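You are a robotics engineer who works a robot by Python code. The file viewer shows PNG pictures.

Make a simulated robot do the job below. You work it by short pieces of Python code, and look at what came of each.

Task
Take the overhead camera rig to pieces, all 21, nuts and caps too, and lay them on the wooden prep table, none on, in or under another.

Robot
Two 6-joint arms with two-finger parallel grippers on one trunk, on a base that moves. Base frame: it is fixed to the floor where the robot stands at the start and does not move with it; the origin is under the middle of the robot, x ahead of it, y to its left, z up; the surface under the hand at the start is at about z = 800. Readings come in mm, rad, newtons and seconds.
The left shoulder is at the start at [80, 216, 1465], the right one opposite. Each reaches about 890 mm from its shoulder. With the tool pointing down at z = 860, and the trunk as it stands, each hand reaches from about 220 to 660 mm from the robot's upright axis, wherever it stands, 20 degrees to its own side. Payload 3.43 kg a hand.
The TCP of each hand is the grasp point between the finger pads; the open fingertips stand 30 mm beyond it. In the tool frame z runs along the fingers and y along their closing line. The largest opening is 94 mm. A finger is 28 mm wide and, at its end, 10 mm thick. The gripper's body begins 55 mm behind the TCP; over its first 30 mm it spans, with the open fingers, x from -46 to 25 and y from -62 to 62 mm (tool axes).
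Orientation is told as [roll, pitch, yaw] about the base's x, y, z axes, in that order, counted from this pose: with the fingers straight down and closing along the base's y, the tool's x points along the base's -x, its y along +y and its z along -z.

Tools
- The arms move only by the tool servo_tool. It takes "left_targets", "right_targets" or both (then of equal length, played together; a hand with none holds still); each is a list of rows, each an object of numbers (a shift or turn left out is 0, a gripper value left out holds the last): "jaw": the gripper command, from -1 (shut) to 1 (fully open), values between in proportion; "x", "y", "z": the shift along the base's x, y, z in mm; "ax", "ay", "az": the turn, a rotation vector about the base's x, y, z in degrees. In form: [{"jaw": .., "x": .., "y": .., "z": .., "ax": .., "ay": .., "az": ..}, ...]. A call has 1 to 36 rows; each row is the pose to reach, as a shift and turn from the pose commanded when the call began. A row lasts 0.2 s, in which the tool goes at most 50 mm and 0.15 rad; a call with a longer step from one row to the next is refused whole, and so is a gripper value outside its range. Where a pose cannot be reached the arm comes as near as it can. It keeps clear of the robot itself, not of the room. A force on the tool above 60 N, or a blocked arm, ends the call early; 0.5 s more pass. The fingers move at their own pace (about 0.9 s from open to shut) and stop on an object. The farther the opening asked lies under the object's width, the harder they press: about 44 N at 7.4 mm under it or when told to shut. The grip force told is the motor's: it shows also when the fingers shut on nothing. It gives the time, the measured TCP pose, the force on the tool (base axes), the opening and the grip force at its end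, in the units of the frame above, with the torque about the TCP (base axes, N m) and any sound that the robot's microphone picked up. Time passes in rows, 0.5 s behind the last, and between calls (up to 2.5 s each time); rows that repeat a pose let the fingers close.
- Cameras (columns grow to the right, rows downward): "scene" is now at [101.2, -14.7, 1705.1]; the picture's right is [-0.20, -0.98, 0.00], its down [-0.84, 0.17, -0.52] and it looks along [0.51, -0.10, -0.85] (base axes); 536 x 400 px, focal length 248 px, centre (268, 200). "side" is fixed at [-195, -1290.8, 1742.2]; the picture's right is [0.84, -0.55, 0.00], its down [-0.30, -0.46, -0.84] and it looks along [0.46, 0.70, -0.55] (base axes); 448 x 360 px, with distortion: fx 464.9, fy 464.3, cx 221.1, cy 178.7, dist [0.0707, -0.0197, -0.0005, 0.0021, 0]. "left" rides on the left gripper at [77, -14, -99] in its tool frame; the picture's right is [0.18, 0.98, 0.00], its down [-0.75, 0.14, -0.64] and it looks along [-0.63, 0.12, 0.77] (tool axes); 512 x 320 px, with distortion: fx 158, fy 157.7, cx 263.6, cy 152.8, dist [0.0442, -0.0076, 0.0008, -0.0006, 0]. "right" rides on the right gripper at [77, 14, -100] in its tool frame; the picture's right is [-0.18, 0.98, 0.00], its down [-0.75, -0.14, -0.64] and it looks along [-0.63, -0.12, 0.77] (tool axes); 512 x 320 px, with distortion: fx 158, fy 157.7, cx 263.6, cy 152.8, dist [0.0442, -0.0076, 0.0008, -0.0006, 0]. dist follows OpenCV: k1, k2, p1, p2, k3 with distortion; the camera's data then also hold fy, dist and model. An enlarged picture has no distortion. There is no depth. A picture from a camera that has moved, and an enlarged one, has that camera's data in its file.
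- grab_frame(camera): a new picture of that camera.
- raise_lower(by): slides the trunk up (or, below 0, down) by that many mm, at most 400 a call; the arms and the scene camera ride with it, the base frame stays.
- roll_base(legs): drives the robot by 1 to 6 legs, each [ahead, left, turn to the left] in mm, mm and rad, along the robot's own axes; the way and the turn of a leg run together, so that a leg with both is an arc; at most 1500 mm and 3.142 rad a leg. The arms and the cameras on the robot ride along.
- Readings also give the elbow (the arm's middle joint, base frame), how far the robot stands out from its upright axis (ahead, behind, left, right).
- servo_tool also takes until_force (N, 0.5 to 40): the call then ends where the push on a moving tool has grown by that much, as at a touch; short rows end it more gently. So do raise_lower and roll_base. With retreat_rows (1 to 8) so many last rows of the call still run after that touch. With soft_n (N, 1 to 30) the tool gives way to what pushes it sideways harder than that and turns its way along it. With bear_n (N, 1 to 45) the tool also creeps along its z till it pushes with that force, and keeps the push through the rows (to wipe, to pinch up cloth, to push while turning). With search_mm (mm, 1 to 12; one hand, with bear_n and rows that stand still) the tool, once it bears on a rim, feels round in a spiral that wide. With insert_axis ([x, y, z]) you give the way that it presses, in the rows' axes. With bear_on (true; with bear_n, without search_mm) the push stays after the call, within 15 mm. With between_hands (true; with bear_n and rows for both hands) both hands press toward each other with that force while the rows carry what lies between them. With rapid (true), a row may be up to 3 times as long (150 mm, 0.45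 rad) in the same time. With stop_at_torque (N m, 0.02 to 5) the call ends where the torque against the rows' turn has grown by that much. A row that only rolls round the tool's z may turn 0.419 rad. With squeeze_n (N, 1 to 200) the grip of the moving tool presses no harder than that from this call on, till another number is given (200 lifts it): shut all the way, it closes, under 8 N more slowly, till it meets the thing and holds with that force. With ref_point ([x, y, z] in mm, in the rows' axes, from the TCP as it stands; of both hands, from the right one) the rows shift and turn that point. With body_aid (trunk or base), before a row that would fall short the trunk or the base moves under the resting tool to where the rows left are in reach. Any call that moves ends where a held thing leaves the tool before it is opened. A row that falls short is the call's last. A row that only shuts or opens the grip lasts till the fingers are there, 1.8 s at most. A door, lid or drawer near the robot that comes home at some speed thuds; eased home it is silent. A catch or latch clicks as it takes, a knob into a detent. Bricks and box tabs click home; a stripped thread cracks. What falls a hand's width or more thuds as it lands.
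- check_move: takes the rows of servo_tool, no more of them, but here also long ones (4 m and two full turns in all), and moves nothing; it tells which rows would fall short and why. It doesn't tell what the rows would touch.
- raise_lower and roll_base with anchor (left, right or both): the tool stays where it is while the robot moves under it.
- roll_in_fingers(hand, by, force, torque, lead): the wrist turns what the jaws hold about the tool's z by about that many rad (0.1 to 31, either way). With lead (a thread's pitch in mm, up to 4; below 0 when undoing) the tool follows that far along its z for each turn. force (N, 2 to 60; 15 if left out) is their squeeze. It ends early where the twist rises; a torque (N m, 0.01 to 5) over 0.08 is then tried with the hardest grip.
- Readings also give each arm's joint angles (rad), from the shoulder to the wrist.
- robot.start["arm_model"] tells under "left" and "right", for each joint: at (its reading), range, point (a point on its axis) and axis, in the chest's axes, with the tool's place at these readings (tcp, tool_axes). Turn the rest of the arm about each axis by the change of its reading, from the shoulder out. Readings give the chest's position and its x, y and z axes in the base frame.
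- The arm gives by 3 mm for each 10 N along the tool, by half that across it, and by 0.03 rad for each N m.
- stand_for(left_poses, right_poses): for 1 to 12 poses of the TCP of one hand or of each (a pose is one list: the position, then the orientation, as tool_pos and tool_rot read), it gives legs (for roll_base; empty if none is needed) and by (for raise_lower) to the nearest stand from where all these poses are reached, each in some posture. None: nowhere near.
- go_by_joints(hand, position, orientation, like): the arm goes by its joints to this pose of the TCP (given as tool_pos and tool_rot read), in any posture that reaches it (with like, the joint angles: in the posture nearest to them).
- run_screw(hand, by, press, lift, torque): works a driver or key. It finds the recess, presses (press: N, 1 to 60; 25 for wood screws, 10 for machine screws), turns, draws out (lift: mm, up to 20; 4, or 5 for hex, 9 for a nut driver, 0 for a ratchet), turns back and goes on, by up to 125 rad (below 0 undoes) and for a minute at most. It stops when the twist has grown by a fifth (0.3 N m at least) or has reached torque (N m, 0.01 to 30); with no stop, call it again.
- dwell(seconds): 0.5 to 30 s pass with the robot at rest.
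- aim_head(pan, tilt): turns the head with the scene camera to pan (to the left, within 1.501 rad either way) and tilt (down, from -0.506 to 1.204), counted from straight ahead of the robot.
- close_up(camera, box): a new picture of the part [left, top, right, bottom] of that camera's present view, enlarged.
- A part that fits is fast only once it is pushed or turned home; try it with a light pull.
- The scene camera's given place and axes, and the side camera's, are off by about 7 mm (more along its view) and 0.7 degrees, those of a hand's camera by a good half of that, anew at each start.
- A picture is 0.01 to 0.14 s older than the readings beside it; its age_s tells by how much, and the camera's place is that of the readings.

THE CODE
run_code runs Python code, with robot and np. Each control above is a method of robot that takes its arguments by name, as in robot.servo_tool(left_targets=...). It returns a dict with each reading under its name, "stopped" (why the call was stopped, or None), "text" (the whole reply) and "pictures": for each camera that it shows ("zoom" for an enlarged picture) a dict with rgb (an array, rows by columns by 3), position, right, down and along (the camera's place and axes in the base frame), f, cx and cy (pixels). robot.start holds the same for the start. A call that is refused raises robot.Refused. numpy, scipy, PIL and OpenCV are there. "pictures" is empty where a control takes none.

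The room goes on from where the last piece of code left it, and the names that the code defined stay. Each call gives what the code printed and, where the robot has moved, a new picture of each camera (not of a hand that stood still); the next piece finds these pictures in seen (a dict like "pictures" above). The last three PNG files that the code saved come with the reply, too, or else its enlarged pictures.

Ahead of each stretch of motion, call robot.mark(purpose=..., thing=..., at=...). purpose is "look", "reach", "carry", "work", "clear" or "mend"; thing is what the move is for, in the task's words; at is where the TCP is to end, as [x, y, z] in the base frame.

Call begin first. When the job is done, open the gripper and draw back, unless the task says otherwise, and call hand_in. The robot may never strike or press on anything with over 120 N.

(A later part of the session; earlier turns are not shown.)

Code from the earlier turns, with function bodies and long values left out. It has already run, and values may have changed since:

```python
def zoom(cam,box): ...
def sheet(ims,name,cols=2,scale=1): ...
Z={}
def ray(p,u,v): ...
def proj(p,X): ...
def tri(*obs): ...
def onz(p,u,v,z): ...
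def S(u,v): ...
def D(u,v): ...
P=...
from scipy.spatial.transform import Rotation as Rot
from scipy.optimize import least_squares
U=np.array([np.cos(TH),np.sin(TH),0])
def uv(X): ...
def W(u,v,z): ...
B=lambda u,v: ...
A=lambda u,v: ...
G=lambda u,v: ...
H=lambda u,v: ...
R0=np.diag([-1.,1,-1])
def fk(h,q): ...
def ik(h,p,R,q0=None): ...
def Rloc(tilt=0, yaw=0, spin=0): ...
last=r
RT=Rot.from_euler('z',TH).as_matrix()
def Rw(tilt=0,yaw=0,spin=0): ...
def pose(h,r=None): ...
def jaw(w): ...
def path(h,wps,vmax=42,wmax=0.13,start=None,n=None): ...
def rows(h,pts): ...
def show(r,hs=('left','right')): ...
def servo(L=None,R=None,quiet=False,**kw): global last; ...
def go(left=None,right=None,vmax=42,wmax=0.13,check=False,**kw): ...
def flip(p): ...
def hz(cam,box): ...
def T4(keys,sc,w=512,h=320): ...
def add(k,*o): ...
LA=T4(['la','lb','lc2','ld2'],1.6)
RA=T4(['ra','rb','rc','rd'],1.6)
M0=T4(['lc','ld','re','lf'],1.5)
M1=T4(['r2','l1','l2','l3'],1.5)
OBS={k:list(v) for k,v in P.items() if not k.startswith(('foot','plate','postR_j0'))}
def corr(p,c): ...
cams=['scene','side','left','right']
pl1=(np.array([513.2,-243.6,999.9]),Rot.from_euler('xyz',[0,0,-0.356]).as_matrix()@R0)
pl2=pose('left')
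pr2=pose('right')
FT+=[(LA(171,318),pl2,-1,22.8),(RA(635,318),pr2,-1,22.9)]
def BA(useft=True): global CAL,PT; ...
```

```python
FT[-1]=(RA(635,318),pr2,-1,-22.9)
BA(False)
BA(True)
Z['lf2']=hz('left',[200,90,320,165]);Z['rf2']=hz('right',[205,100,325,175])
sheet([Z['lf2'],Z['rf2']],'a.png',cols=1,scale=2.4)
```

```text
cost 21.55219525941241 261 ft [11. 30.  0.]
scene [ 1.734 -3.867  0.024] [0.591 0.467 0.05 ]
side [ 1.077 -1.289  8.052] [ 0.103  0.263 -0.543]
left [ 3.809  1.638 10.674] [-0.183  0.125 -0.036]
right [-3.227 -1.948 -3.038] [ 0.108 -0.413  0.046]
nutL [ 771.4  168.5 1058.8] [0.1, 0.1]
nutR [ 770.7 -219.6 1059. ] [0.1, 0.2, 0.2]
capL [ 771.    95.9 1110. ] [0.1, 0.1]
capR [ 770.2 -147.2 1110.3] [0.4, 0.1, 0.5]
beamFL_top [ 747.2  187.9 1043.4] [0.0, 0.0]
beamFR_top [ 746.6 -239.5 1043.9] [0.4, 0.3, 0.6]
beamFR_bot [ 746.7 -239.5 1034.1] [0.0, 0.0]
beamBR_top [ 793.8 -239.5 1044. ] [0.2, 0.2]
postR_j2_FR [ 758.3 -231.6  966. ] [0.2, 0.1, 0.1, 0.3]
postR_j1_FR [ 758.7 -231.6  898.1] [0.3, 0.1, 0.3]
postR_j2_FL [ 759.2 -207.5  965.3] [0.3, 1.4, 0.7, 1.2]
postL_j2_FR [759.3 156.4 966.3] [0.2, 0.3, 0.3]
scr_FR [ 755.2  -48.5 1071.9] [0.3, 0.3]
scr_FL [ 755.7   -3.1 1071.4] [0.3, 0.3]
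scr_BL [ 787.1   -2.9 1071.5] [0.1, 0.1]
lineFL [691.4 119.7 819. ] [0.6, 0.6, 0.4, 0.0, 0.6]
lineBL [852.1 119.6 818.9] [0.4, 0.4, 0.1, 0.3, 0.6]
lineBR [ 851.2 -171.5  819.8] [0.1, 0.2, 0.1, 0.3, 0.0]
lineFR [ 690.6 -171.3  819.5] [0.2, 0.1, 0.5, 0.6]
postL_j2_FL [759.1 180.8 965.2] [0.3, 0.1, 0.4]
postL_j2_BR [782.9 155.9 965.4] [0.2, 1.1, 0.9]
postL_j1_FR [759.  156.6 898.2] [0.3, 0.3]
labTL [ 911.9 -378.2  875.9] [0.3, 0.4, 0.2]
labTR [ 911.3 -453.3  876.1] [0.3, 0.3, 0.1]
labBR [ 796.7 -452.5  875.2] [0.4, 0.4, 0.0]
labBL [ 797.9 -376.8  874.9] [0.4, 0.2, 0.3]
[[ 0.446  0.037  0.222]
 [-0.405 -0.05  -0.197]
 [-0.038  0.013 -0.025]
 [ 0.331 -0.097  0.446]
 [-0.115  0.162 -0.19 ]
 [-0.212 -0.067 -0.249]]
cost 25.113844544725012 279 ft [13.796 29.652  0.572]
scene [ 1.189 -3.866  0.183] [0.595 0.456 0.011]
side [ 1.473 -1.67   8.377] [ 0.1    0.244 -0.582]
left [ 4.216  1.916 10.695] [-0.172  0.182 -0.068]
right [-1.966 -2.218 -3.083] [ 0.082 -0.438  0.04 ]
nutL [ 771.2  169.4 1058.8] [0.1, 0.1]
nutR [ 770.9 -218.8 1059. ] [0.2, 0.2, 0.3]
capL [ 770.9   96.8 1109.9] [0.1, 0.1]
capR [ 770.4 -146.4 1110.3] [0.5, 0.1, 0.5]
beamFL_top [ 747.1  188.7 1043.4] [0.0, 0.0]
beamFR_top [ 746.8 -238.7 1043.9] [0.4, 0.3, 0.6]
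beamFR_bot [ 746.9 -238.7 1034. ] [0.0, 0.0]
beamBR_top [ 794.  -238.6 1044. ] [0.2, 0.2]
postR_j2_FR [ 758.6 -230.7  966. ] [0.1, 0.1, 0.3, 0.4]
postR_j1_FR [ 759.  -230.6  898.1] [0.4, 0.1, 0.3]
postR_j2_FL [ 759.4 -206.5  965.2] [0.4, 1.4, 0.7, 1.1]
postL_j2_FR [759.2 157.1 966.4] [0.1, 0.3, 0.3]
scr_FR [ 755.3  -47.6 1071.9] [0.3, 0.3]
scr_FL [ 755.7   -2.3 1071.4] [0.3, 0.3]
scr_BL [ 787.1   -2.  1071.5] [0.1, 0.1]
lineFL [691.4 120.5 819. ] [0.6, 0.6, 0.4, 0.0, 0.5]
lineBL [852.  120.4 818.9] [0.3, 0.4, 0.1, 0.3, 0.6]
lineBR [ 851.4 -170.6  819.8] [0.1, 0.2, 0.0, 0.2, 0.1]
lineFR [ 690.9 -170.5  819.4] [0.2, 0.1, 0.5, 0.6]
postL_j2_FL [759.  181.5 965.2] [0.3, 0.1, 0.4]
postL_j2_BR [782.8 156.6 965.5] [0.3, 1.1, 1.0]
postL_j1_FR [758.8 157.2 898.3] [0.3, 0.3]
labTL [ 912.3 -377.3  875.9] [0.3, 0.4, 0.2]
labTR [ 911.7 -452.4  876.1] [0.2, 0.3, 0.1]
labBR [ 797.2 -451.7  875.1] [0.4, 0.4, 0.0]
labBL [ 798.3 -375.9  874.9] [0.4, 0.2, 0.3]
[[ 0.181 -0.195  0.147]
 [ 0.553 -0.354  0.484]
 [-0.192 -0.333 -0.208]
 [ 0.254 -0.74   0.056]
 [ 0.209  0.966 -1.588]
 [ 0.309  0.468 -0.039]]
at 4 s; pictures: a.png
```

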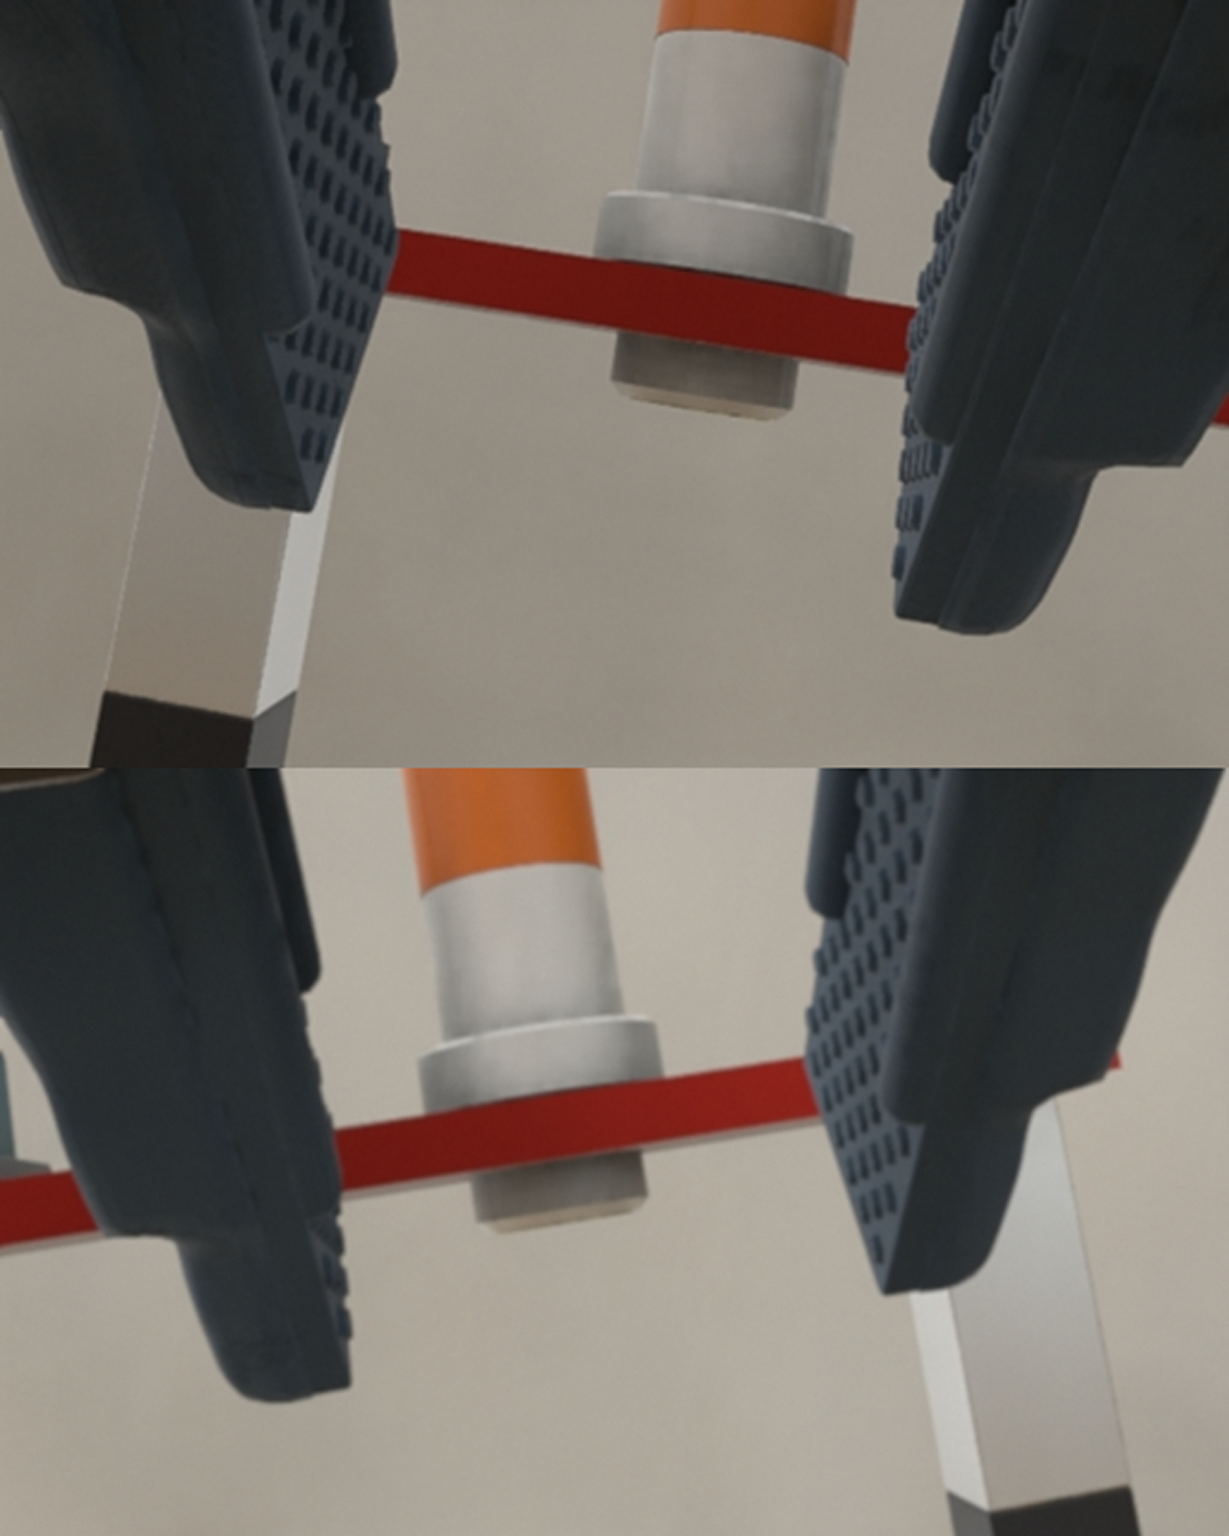

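```python
FT=FT[:4]+[((Z['lf2'],311/2.4,512/2.4),pl2,1,22.8),((Z['lf2'],897/2.4,615/2.4),pl2,1,-22.8),((Z['rf2'],351/2.4,1386/2.4-320),pr2,1,22.9),((Z['rf2'],886/2.4,1294/2.4-320),pr2,1,-22.9),((Z['rf2'],805/2.4,1062/2.4-320),pr2,-1,-22.9)]
BA(True)
def C(o): p,u,v=o; return (corr(p,CAL[p['cam']]),u,v)
def onu(o,u0=771):
    oo,d=ray(*C(o)); return uv(oo+d*(u0-oo@U)/(d@U))
def cyl(o1,o2,u0=771):
    oo,d1=ray(*C(o1));_,d2=ray(*C(o2))
    h1=d1/np.linalg.norm(d1[:2]);h2=d2/np.linalg.norm(d2[:2]);m=(h1+h2);m=m/np.linalg.norm(m[:2])
    t=(u0-oo@U)/(m@U);a=np.arccos(h1[:2]@h2[:2])/2
    X=oo+m*t;X[2]=oo[2]+t*np.cos(a)*(h1[2]+h2[2])/2
    return uv(X),round(2*t*np.sin(a),1)
for nm,a,b in [('capL top',LA(406,26),LA(563,48)),('capL bot',LA(384,158),LA(546,181)),('flangeL top',LA(340,292),LA(550,318)),('flangeL bot',LA(333,340),LA(545,370)),('lampL bot',LA(346,444),LA(499,467)),('lampL bot2',LA(356,456),LA(487,476)),
 ('capR top',RA(299,56),RA(446,34)),('capR bot',RA(316,184),RA(467,161)),('capR bot(l)',LA(188,680),LA(413,687)),('capL bot(r)',RA(440,668),RA(638,658)),
 ('foamR bot',LA(1369,213),LA(1573,231)),('foamR sh',LA(1374,98),LA(1576,104)),('micR',LA(1392,337),LA(1537,358)),('pinR',LA(1421,436),LA(1495,445)),
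 ('foamL bot',RA(913,230),RA(1096,214)),('foamL sh',RA(906,115),RA(1088,108)),('micL',RA(947,348),RA(1078,328)),
 ('nutL top',RA(63,835),RA(286,814)),('nutL bot',RA(63,882),RA(286,858)),('nutL hub',RA(109,895),RA(246,873))]:
    print(nm,*cyl(a,b))
print('foam top',onu(LA(1475,42)),'pin',onu(LA(1458,448)),'lens',onu(LA(1065,399)),cyl(LA(990,375),LA(1140,396)))
print('cam front',[onu(o,751) for o in (LA(955,118),LA(1306,165),RA(1162,170),RA(1483,124))])
print('table',[uv(onz(*C(o),z)) for z in (800,805) for o in (G(281,554),H(1641,497),M1(860,81))])
print(uv(tri(C(G(281,554)),C(H(1641,497)),C(M1(860,81)))[0]))
print('foot',uv(tri(C(S(1252,1076)),C(D(283,1173)))[0]),uv(tri(C(S(1233,1024)),C(D(329,1143)))[0]),onu(RA(1312,971),759))
```

```text
cost 27.382476092275596 288 ft [13.686 29.968  1.03 ]
scene [ 1.173 -3.719 -0.034] [0.601 0.45  0.   ]
side [ 1.495 -1.756  8.451] [ 0.103  0.237 -0.594]
left [ 4.481  2.191 10.436] [-0.167  0.169 -0.045]
right [-2.18  -2.293 -2.942] [ 0.07  -0.4    0.036]
nutL [ 771.   169.5 1059. ] [0.1, 0.1]
nutR [ 770.7 -218.6 1059.2] [0.1, 0.2, 0.2]
capL [ 770.7   97.  1110.1] [0.1, 0.1]
capR [ 770.2 -146.2 1110.5] [0.4, 0.1, 0.5]
beamFL_top [ 746.9  188.8 1043.6] [0.0, 0.0]
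beamFR_top [ 746.6 -238.5 1044.1] [0.4, 0.3, 0.6]
beamFR_bot [ 746.8 -238.5 1034.2] [0.0, 0.0]
beamBR_top [ 793.9 -238.4 1044.2] [0.2, 0.2]
postR_j2_FR [ 758.5 -230.6  966.1] [0.1, 0.1, 0.2, 0.4]
postR_j1_FR [ 758.8 -230.5  898.3] [0.3, 0.1, 0.3]
postR_j2_FL [ 759.3 -206.4  965.4] [0.3, 1.4, 0.7, 1.2]
postL_j2_FR [759.  157.4 966.5] [0.1, 0.2, 0.3]
scr_FR [ 755.1  -47.5 1072.1] [0.3, 0.3]
scr_FL [ 755.5   -2.1 1071.6] [0.3, 0.3]
scr_BL [ 786.9   -1.8 1071.7] [0.1, 0.1]
lineFL [691.3 120.6 819.2] [0.6, 0.6, 0.5, 0.1, 0.5]
lineBL [851.9 120.6 819.1] [0.4, 0.4, 0.1, 0.4, 0.6]
lineBR [ 851.2 -170.4  820. ] [0.0, 0.2, 0.1, 0.2, 0.0]
lineFR [ 690.7 -170.4  819.7] [0.2, 0.1, 0.5, 0.6]
postL_j2_FL [758.8 181.7 965.4] [0.3, 0.1, 0.4]
postL_j2_BR [782.6 156.8 965.6] [0.2, 1.1, 1.0]
postL_j1_FR [758.7 157.6 898.4] [0.3, 0.3]
labTL [ 912.2 -377.   876.1] [0.3, 0.4, 0.2]
labTR [ 911.7 -452.2  876.3] [0.3, 0.3, 0.1]
labBR [ 797.1 -451.5  875.4] [0.4, 0.4, 0.0]
labBL [ 798.2 -375.8  875.1] [0.4, 0.2, 0.2]
[[-0.366 -0.472 -0.392]
 [ 0.213  1.368  0.564]
 [ 0.944  1.828  0.323]
 [-0.085 -0.245 -0.193]
 [ 0.314  0.482 -0.18 ]
 [ 0.013  0.05   0.232]]
capL top [ 771.    97.1 1110. ] 31.9
capL bot [ 771.    97.1 1082.5] 32.5
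flangeL top [ 771.    97.1 1055. ] 41.4
flangeL bot [ 771.    96.8 1045.1] 41.7
lampL bot [ 771.    97.1 1025.5] 29.9
lampL bot2 [ 771.    97.  1023.5] 25.6
capR top [ 771.  -146.  1110.7] 31.5
capR bot [ 771.  -145.9 1082.8] 32.0
capR bot(l) [ 771.  -146.3 1082.5] 32.1
capL bot(r) [ 771.    95.9 1082.7] 31.7
foamR bot [ 771.   -90.4 1067.4] 27.7
foamR sh [ 771.   -90.2 1089.5] 27.7
micR [ 771.   -90.5 1045.1] 19.5
pinR [ 771.   -90.3 1028.8] 9.9
foamL bot [ 771.    40.4 1067.5] 27.5
foamL sh [ 771.    40.5 1088.9] 27.6
micL [ 771.    40.5 1045.4] 19.6
nutL top [ 771.   168.1 1058.3] 28.9
nutL bot [ 771.   168.  1048.5] 28.7
nutL hub [ 771.   168.  1045.5] 17.7
foam top [ 771.   -90.4 1100.6] pin [ 771.   -90.5 1027.5] lens [ 771.   -25.1 1024.9] (array([ 771. ,  -24.6, 1027.2]), np.float64(23.7))
cam front [array([ 751. ,    5.3, 1069.9]), array([ 751. ,  -51.6, 1070.4]), array([ 751. ,    2.2, 1069.7]), array([ 751. ,  -53.6, 1069.8])]
table [array([ 665.2, -242.4,  800. ]), array([ 665.4, -251.7,  800. ]), array([ 664.8, -250.5,  800. ]), array([ 663.2, -247.9,  805. ]), array([ 662.3, -250.2,  805. ]), array([ 661.9, -247.2,  805. ])]
[ 662.4 -248.8  805. ]
foot [ 741.1 -239.3  829.6] [ 758.6 -232.7  833.4] [ 759.  -206.7  832.3]
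at 4 s; pictures: none, as the robot has not moved
```

```python
TZ=805.
def tip(u,v,z,R,w=None): return (W(u,v,z)-30*R[:,2],R,w)
def tipnow(h): p,R=pose(h); return uv(p+30*R[:,2])
R30=Rw(30)
wl=[tip(735,97,1108,Rw(33),45),tip(776,97,1094,R30,45)]
wr=[tip(735,-146,1108,Rw(33),45),tip(776,-146,1094,R30,45)]
t=go(wl,wr,check=True)
if 'every row' in t:
    robot.mark(purpose='reach',thing='lamp caps',at=wl[-1][0].tolist())
    go(wl,wr,vmax=30)
    print(tipnow('left'),tipnow('right'))
def hands(name='a.png',box=[180,85,340,185]):
    a=hz('left',box);b=hz('right',box);Z['L']=a;Z['R']=b;sheet([a,b],name,scale=1.6)
hands()
```

```text
6 rows: every row is in reach
left uvz [ 760.9   95.4 1118.8] rpy [  0.2 -30.1  -0.3] F [ 0.1 -0.6  0.6] T [-0.03 -0.01  0.01] w 45.6 g 0.1
right uvz [ 760.7 -144.8 1120.5] rpy [ -0.2 -29.9   0. ] F [0.5 0.1 0.8] T [-0.02  0.02  0.01] w 45.8 g 0.0
    ['t: 6.2', "left joints allow a turn about the tool's z of: [3.142, -2.793]", "right joints allow a turn about the tool's z of: [2.793, -3.142]"] stopped: None chest z 1465.4
[ 775.9   95.4 1092.8] [ 775.7 -145.  1094.5]
at 6 s; pictures: scene, right, left, side, a.png
```

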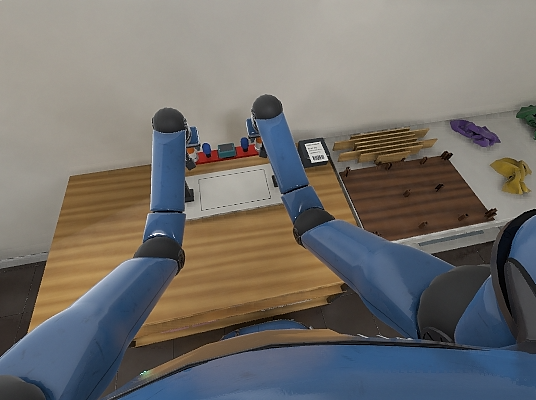

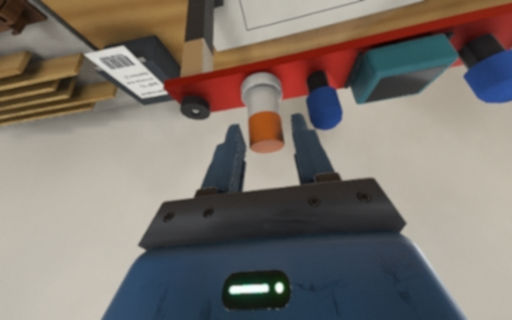

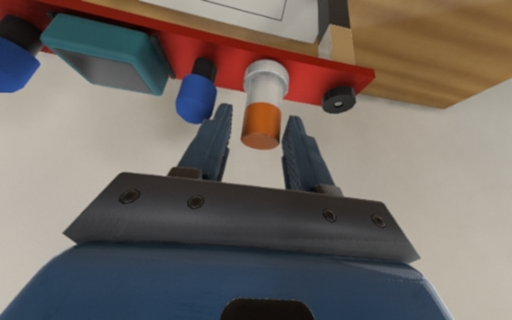

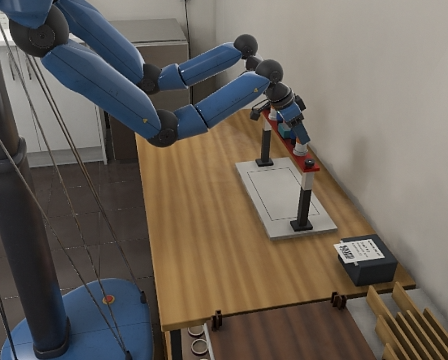

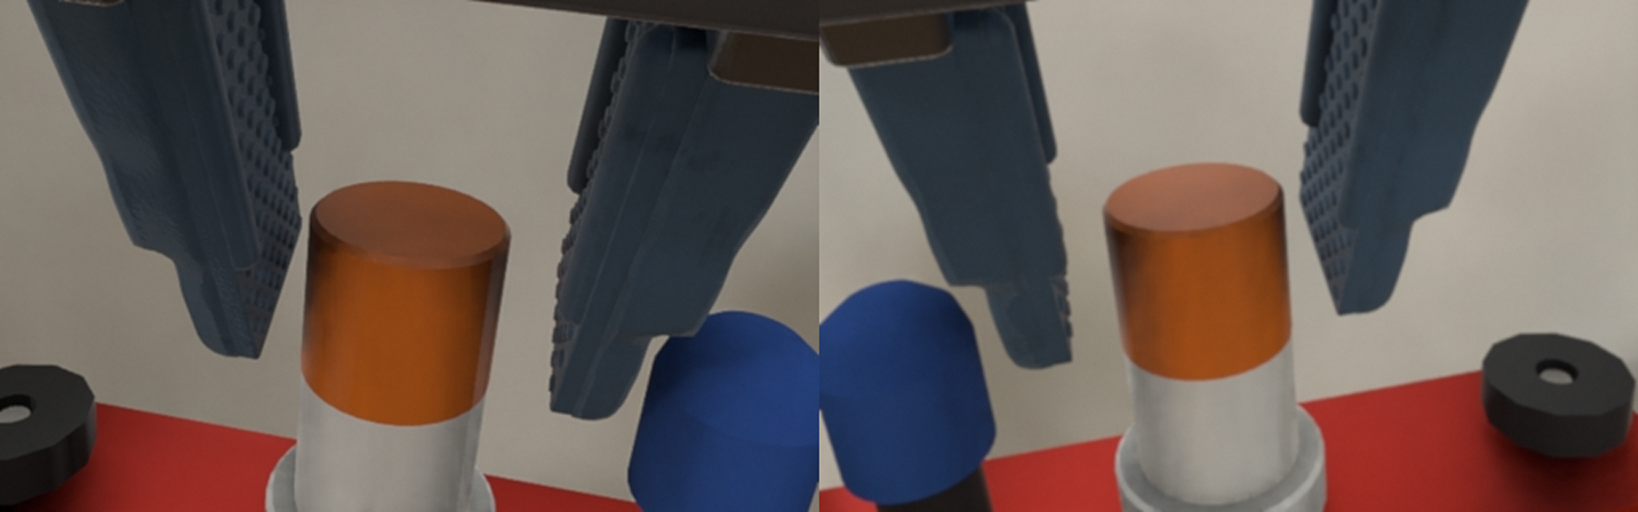

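```python
HH=T4(['L','R'],1.6)
print(cyl(HH(302,372),HH(488,392)),cyl(HH(1124,347),HH(1292,330)))
def meas(h,r=None):
    r=r or last
    return np.array(r[h+'_tool_pos'],float),Rot.from_euler('xyz',r[h+'_tool_rot']).as_matrix()@R0
def blend(a,b,k): return (a[0]*(1-k)+b[0]*k, Rot.from_rotvec(k*Rot.from_matrix(b[1]@a[1].T).as_rotvec()).as_matrix()@a[1])
CMD={'left':blend(wl[-1],meas('left'),.5),'right':blend(wr[-1],meas('right'),.5)}
def pose(h,r=None): return meas(h,r) if r is not None else CMD[h]
def resync(hs=('left','right')):
    for h in hs: CMD[h]=meas(h)
def servo(L=None,R=None,quiet=False,**kw):
    global last
    if L and R:
        n=max(len(L),len(R)); L=L+[L[-1]]*(n-len(L)); R=R+[R[-1]]*(n-len(R))
    a={}
    if L:a['left_targets']=L
    if R:a['right_targets']=R
    last=robot.servo_tool(**a,**kw)
    for h,x in (('left',L),('right',R)):
        m=meas(h)
        if x:
            q=x[-1];pr=(CMD[h][0]+[q.get(k,0) for k in 'xyz'],Rot.from_rotvec(np.radians([q.get(k,0) for k in('ax','ay','az')])).as_matrix()@CMD[h][1])
            er=np.linalg.norm(pr[0]-m[0])
            if last['stopped'] or er>3.5:
                CMD[h]=m
                if not last['stopped']: print('!!',h,'off by',RT.T@(m[0]-pr[0]))
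            else: CMD[h]=blend(pr,m,.3)
    if not quiet or last['stopped']: show(last,[h for h,x in (('left',L),('right',R)) if x])
    return last
def rel(*ds,w=None):
    o=[]
    for d in ds:
        x=W(*d);q=dict(x=float(x[0]),y=float(x[1]),z=float(x[2]))
        if w is not None:q['jaw']=jaw(w)
        o.append(q)
    return o
robot.mark(purpose='reach',thing='lamp caps',at=CMD['left'][0].tolist())
servo([{'jaw':-1}],[{'jaw':-1}],squeeze_n=25)
robot.mark(purpose='work',thing='lamp caps',at=(CMD['left'][0]+[0,0,14]).tolist())
up=rel((0,0,3),(0,0,8),(0,0,14))
servo(up,up,until_force=12)
hands(box=[170,45,350,157])
```

```text
(array([ 771. ,   99.1, 1083.3]), np.float64(31.6)) (array([ 771. , -145.5, 1082.8]), np.float64(31.5))
left uvz [ 761.9   95.8 1119.3] rpy [ -0.1 -30.1  -0.1] F [-0.6  1.5  1.5] T [ 0.04 -0.01  0.02] w 31.7 g 26.1
right uvz [ 759.2 -146.5 1121.8] rpy [ -0.2 -29.9   0. ] F [ 0.1 -0.3  0.5] T [-0.02 -0.01  0.  ] w 31.4 g 25.7
    ['t: 7.8', "left joints allow a turn about the tool's z of: [3.142, -2.793]", "right joints allow a turn about the tool's z of: [2.793, -3.142]"] stopped: None chest z 1465.4
left uvz [ 761.4   95.9 1132.4] rpy [ -0.  -30.   -0.1] F [ 0.7 -0.3 -2.1] T [-0.04  0.02  0.02] w 31.7 g 25.5
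right uvz [ 760.5 -143.8 1134.6] rpy [ -0.2 -29.9   0. ] F [-0.6  0.4 -1.3] T [0.   0.02 0.  ] w 31.4 g 26.1
    ['t: 9.5', "left joints allow a turn about the tool's z of: [3.142, -2.793]", "right joints allow a turn about the tool's z of: [2.793, -3.142]"] stopped: None chest z 1465.4
at 10 s; pictures: scene, right, left, side, a.png
```

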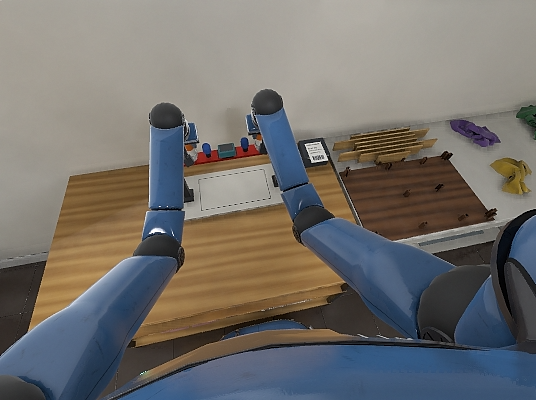

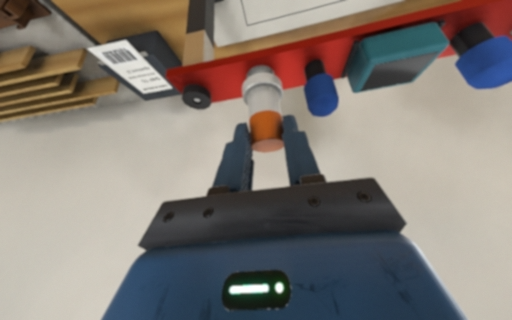

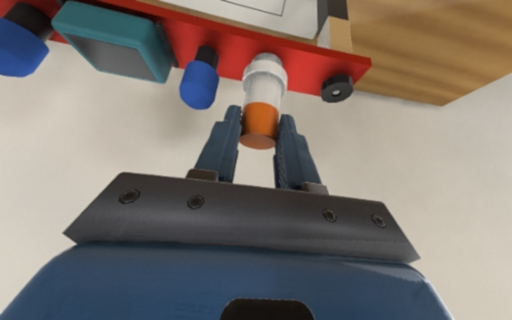

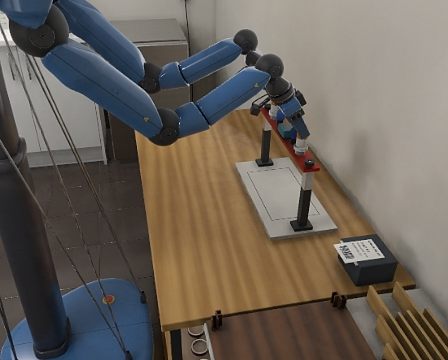

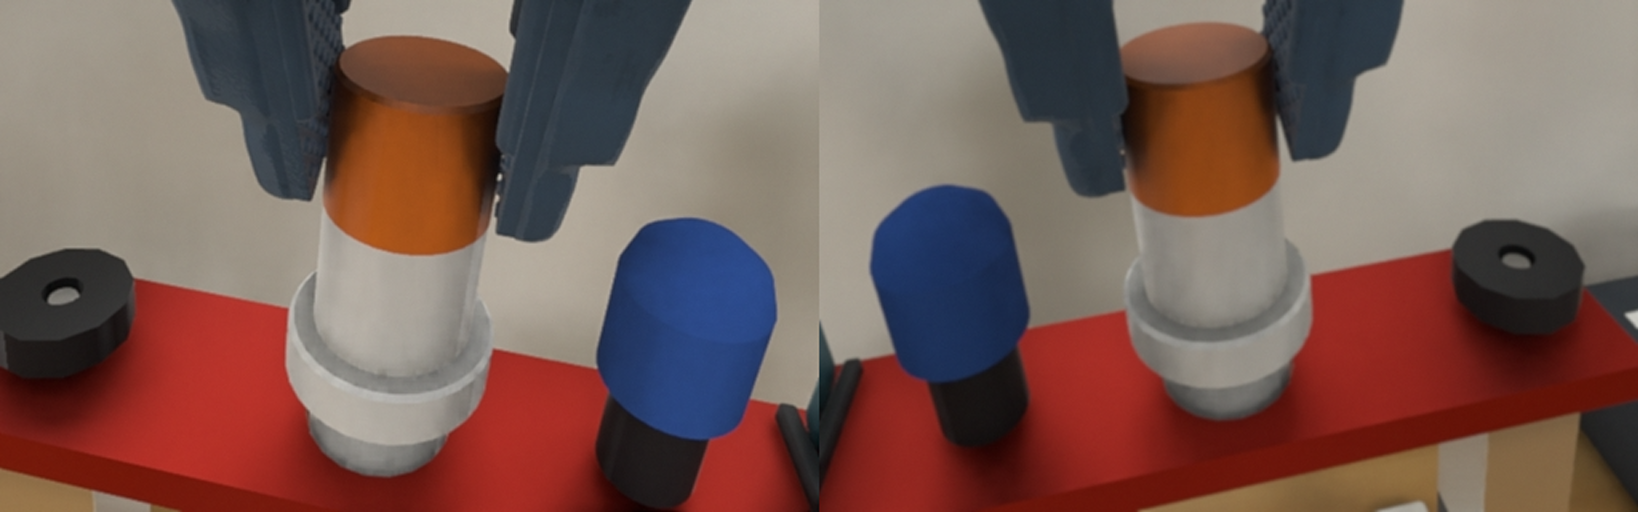

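```python
a=hz('left',[230,45,302,90]);b=hz('right',[226,58,298,103]);c=zoom('side',[282,130,322,162]);d=zoom('scene',[170,135,220,172])
sheet([a,b,c,d],'a.png',scale=1.6)
```

```text
at 10 s; pictures: a.png
```

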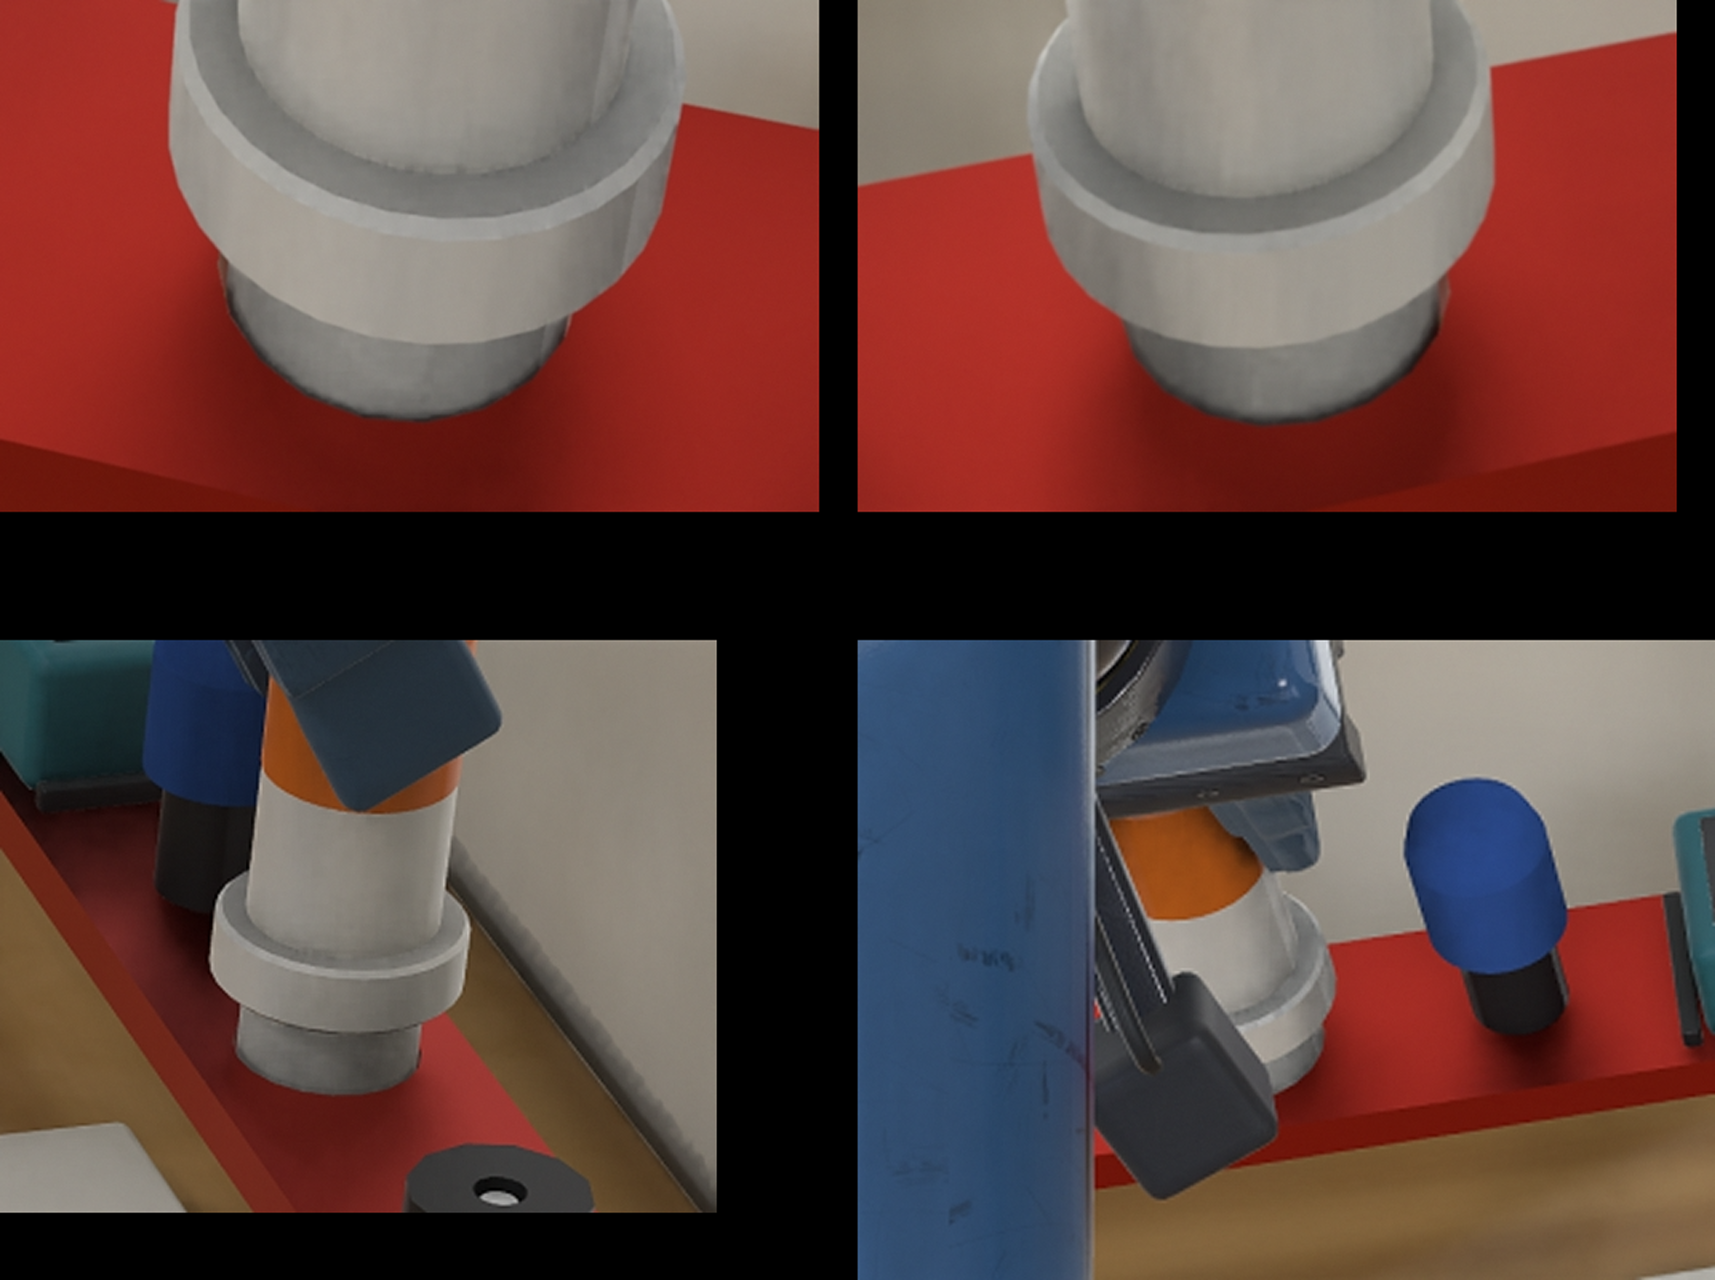

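```python
from scipy.spatial import cKDTree
def boxpts(lo,hi,st=5):
    g=[np.linspace(a,b,max(2,int((b-a)/st)+1)) for a,b in zip(lo,hi)]
    X=np.stack(np.meshgrid(*g,indexing='ij'),-1).reshape(-1,3)
    return X[((X==np.array(lo))|(X==np.array(hi))).any(1)]
_hc={}
def handpts(h,w):
    k=(h,round(w))
    if k in _hc: return _hc[k]
    o=[];a=w/2
    for s in (1,-1):
        for lo,hi in [((-14,a,12),(14,a+10,30)),((-15,a,-42),(15,a+20,12)),((-20,a,-55),(20,a+24,-42))]:
            o.append(boxpts(lo,hi,3.5)*[1,s,1])
    o+= [boxpts((-46,-62,-85),(25,62,-55)),boxpts((-46,-58,-140),(38,58,-85),7),boxpts((-42,-42,-245),(42,42,-140),10)]
    sg=1 if h=='left' else -1
    Rc=np.array([[.18*sg,.98,0],[-.75,.14*sg,-.64],[-.63,.12*sg,.77]]).T;c=np.array([77,-14*sg,-99])
    o.append(boxpts((-23,-23,-26),(23,23,6))@Rc.T+c)
    for t in np.linspace(0,1,8): o.append(boxpts((-8,-10,-8),(8,10,8),8)+(1-t)*(c+[0,0,-25])+t*np.array([35,-6*sg,-160]))
    _hc[k]=np.vstack(o);return _hc[k]
def hw(h,p,R,w): return handpts(h,w)@R.T+p
def hdist(a,b): return cKDTree(hw('left',*a)).query(hw('right',*b))[0].min()
def joints(h,p,R,q0=None,dz=0):
    A_=np.array(last['chest axes']).T
    return ik(h,A_.T@(p-np.array(last['chest position'])-[0,0,dz]),A_.T@R,last[h+'_joint angles'] if q0 is None else q0)
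def jpath(h,wps,**kw):
    q=None
    for p,R,w in path(h,wps,**kw):
        q,er=joints(h,p,R,q);print(h,uv(p),q[[0,1,3,4,5,6]].round(2),round(er,1),'minz',hw(h,p,R,w or 40)[:,2].min().round(0))
def at_axis(u,v,z,tilt,yaw,past,w=None,spin=0):
    c,s=np.cos(np.radians(yaw)),np.sin(np.radians(yaw))
    return tip(u+past*c,v+past*s,z,Rw(tilt,yaw,spin),w)
zb=930
capg=at_axis(620,-30,zb+71,30,45,5,32)
for tl in (75,80,90):
    hold=at_axis(620,-30,zb+23,tl,-45,10,56)
    print(tl,hdist(hold,capg),[round(hdist(hold,at_axis(620,-30,zb+64,0,y,0,44))) for y in range(-180,180,45)],joints('left',*hold[:2]),hw('left',*hold)[:,2].min())
print(joints('right',*capg[:2]),joints('right',*at_axis(620,-30,zb+64,0,0,0)[:2]),joints('right',*at_axis(620,-30,zb+104,0,0,0)[:2]))
print(tipnow('left'),tipnow('right'))
```

```text
75 24.20785588450037 [17, 18, 17, 18, 17, 18, 17, 18] (array([-0.203,  0.021,  0.   ,  1.38 ,  1.35 , -0.573, -1.477]), np.float64(6.894070368668276e-12)) 876.9000906740722
80 28.319281118028766 [20, 23, 20, 21, 20, 23, 20, 21] (array([-0.196,  0.03 ,  0.   ,  1.305,  1.614, -0.577, -1.737]), np.float64(4.853757737909683e-13)) 863.2945644474577
90 33.34355300358942 [26, 30, 26, 26, 26, 30, 26, 26] (array([-0.19 ,  0.077,  0.   ,  1.108,  2.081, -0.694, -2.2  ]), np.float64(2.7492053259128483e-13)) 838.23
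(array([-0.296,  0.259,  0.   ,  1.681,  0.24 , -1.472, -0.46 ]), np.float64(1.8044900081551585e-13)) (array([-0.395,  0.561,  0.   ,  1.285, -0.   , -1.846,  0.391]), np.float64(1.8026925167393835e-13)) (array([-0.395,  0.587,  0.   ,  1.368, -0.   , -1.955,  0.391]), np.float64(2.678313530387717e-13))
[ 776.3   96.  1107.1] [ 775.4 -145.2 1108.7]
at 10 s; pictures: none, as the robot has not moved
```

```python
def shifted(h,du=0,dv=0,dz=0,w=None): p,R=pose(h); return (p+W(du,dv,dz),R,w)
robot.mark(purpose='carry',thing='right lamp',at=capg[0].tolist())
servo(rel((0,0,-6),(0,0,-11),(0,0,-13.5),(0,0,-13.5))+rel((0,0,-13.5),w=46),rel((0,0,4),(0,0,9),(0,0,14),(0,0,19),(0,0,22)))
pre=at_axis(620,-30,zb+24,80,-45,-45,62)
wl=[tip(725,110,1105,Rw(33,-6),46),tip(640,90,1030,Rw(52,-35),62),pre]
wr=[at_axis(705,-130,1128,30,10,5),at_axis(620,-30,zb+71,30,45,5)]
pl,pr=path('left',wl,n=11),path('right',wr,n=11)
print([round(hdist(a,(b[0],b[1],32))) for a,b in zip(pl,pr)])
t=go(wl,wr,check=True)
if 'every row' in t and last['left_gripper_width']>40 and last['right_gripper_width']>30:
    go(wl,wr)
    hands(box=[170,60,350,180])
```

```text
left uvz [ 760.8   96.3 1120.5] rpy [  0.1 -29.9  -0.1] F [0.3 0.7 0. ] T [ 0.02  0.01 -0.02] w 45.7 g 0.0
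right uvz [ 760.6 -145.3 1155.9] rpy [ -0.2 -29.8   0. ] F [ 0.5 -0.6 -1.2] T [ 0.01 -0.03  0.  ] w 31.4 g 25.8
    ['t: 11.1', "left joints allow a turn about the tool's z of: [3.142, -2.793]", "right joints allow a turn about the tool's z of: [2.793, -3.142]"] stopped: None chest z 1465.4
[124, 127, 124, 122, 121, 121, 115, 88, 59, 40, 39]
12 rows: every row is in reach
left uvz [566.6  22.8 960. ] rpy [ -0.4 -80.  -44.4] F [-0.2 -0.3  0.3] T [-0.    0.01  0.03] w 61.3 g 0.1
right uvz [ 612.6  -37.2 1027.7] rpy [  0.1 -30.   45.1] F [ 0.   0.2 -1.7] T [ 0.    0.02 -0.02] w 31.4 g 25.8
    ['t: 14.0', "left joints allow a turn about the tool's z of: [1.222, -4.712]", "right joints allow a turn about the tool's z of: [3.316, -2.443]"] stopped: None chest z 1465.4
at 14 s; pictures: scene, right, left, side, a.png
```

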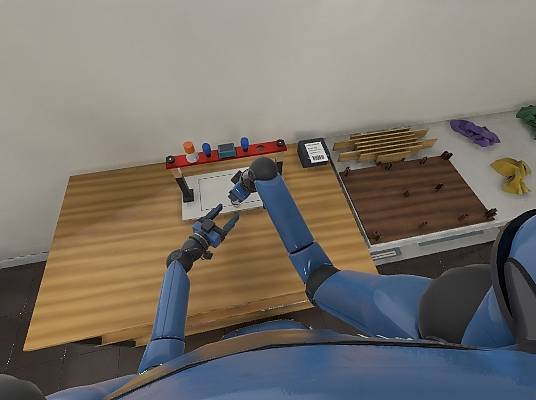

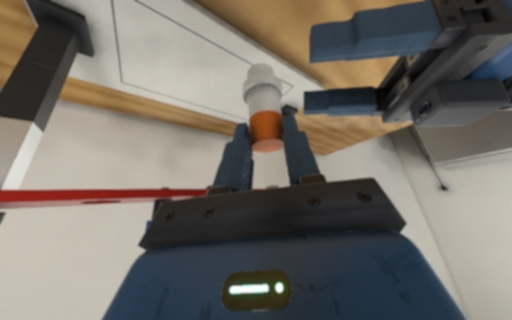

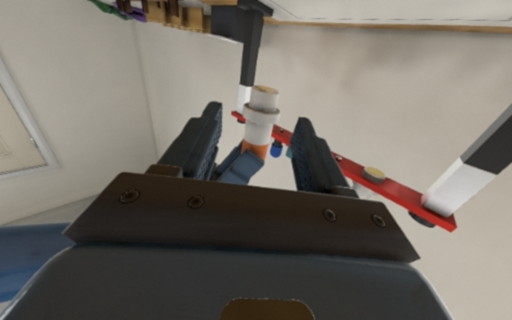

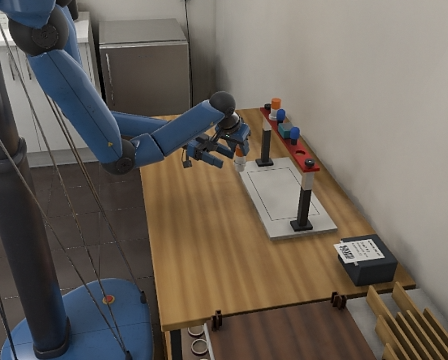

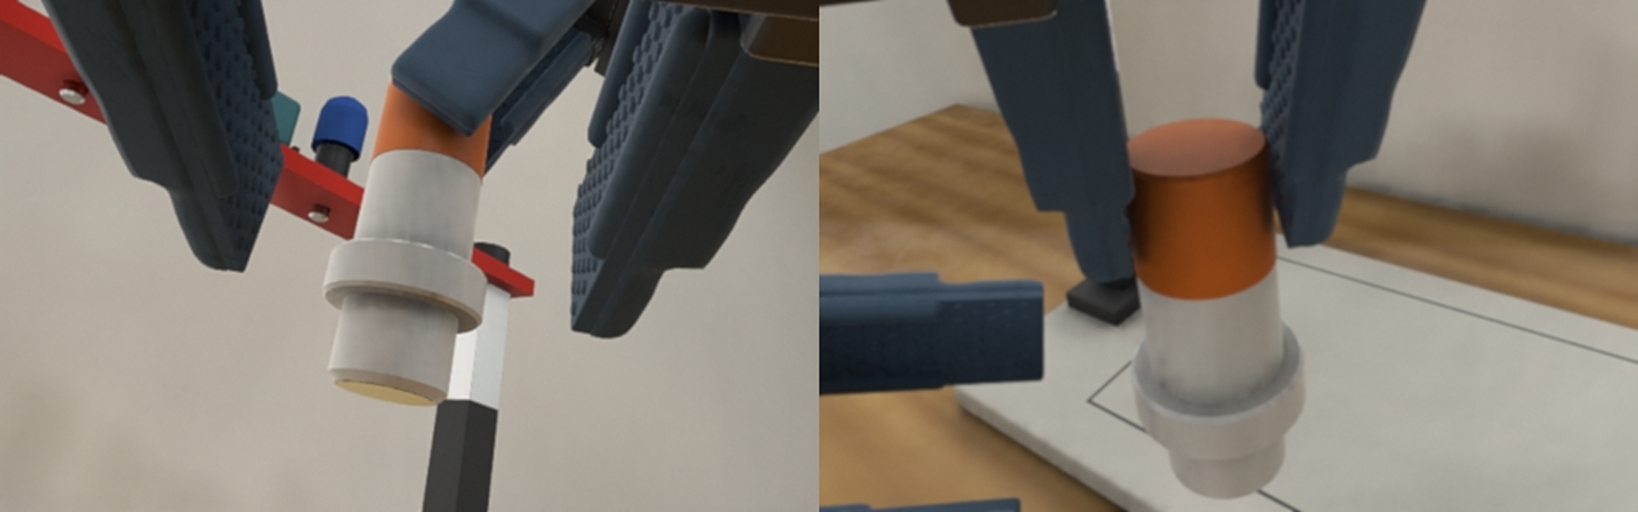

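```python
X,er=tri(C(HH(404,290)),C(HH(1220,378)));print(uv(X),er)
X2,er=tri(C(HH(427,172)),C(HH(1206,264)));print(uv(X2),er)
Z['under']=hz('left',[320,140,464,230]);Z['under2']=hz('right',[0,170,210,235])
sheet([Z['under'],Z['under2']],'b.png',scale=1.6)
fu,fv,fz=uv(X)
assert abs(fu-620)<4 and abs(fv+30)<4
hold=at_axis((fu+620)/2,(fv-30)/2,fz-2,80,-45,13,56)
robot.mark(purpose='reach',thing='right lamp body',at=hold[0].tolist())
go([hold],vmax=30)
servo([{'jaw':-1}],squeeze_n=40)
show(last)
hands(box=[170,60,350,180])
```

```text
[621.8 -26.8 953.8] [0.2, 0.2]
[620.8 -27.  987.8] [0.7, 0.7]
left uvz [608.2 -15.8 956. ] rpy [ -0.5 -80.  -44.3] F [ 0.2 -0.7 -0.2] T [ 0.01  0.01 -0.01] w 55.4 g 0.1
    ['t: 15.6', "left joints allow a turn about the tool's z of: [1.222, -4.712]"] stopped: None chest z 1465.4
left uvz [609.5 -16.6 955.6] rpy [ -0.5 -79.9 -44.6] F [-0.4  0.3 -0.9] T [ 0.04 -0.01  0.03] w 40.3 g 43.8
    ['t: 16.8', "left joints allow a turn about the tool's z of: [1.222, -4.712]"] stopped: None chest z 1465.4
left uvz [609.5 -16.6 955.6] rpy [ -0.5 -79.9 -44.6] F [-0.4  0.3 -0.9] T [ 0.04 -0.01  0.03] w 40.3 g 43.8
right uvz [ 612.7  -37.8 1027.7] rpy [  0.1 -30.   45.1] F [-0.3 -0.4  0.9] T [-0.05  0.06  0.02] w 31.4 g 26.3
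    ['t: 16.8', "left joints allow a turn about the tool's z of: [1.222, -4.712]"] stopped: None chest z 1465.4
at 17 s; pictures: scene, left, side, b.png, a.png
```

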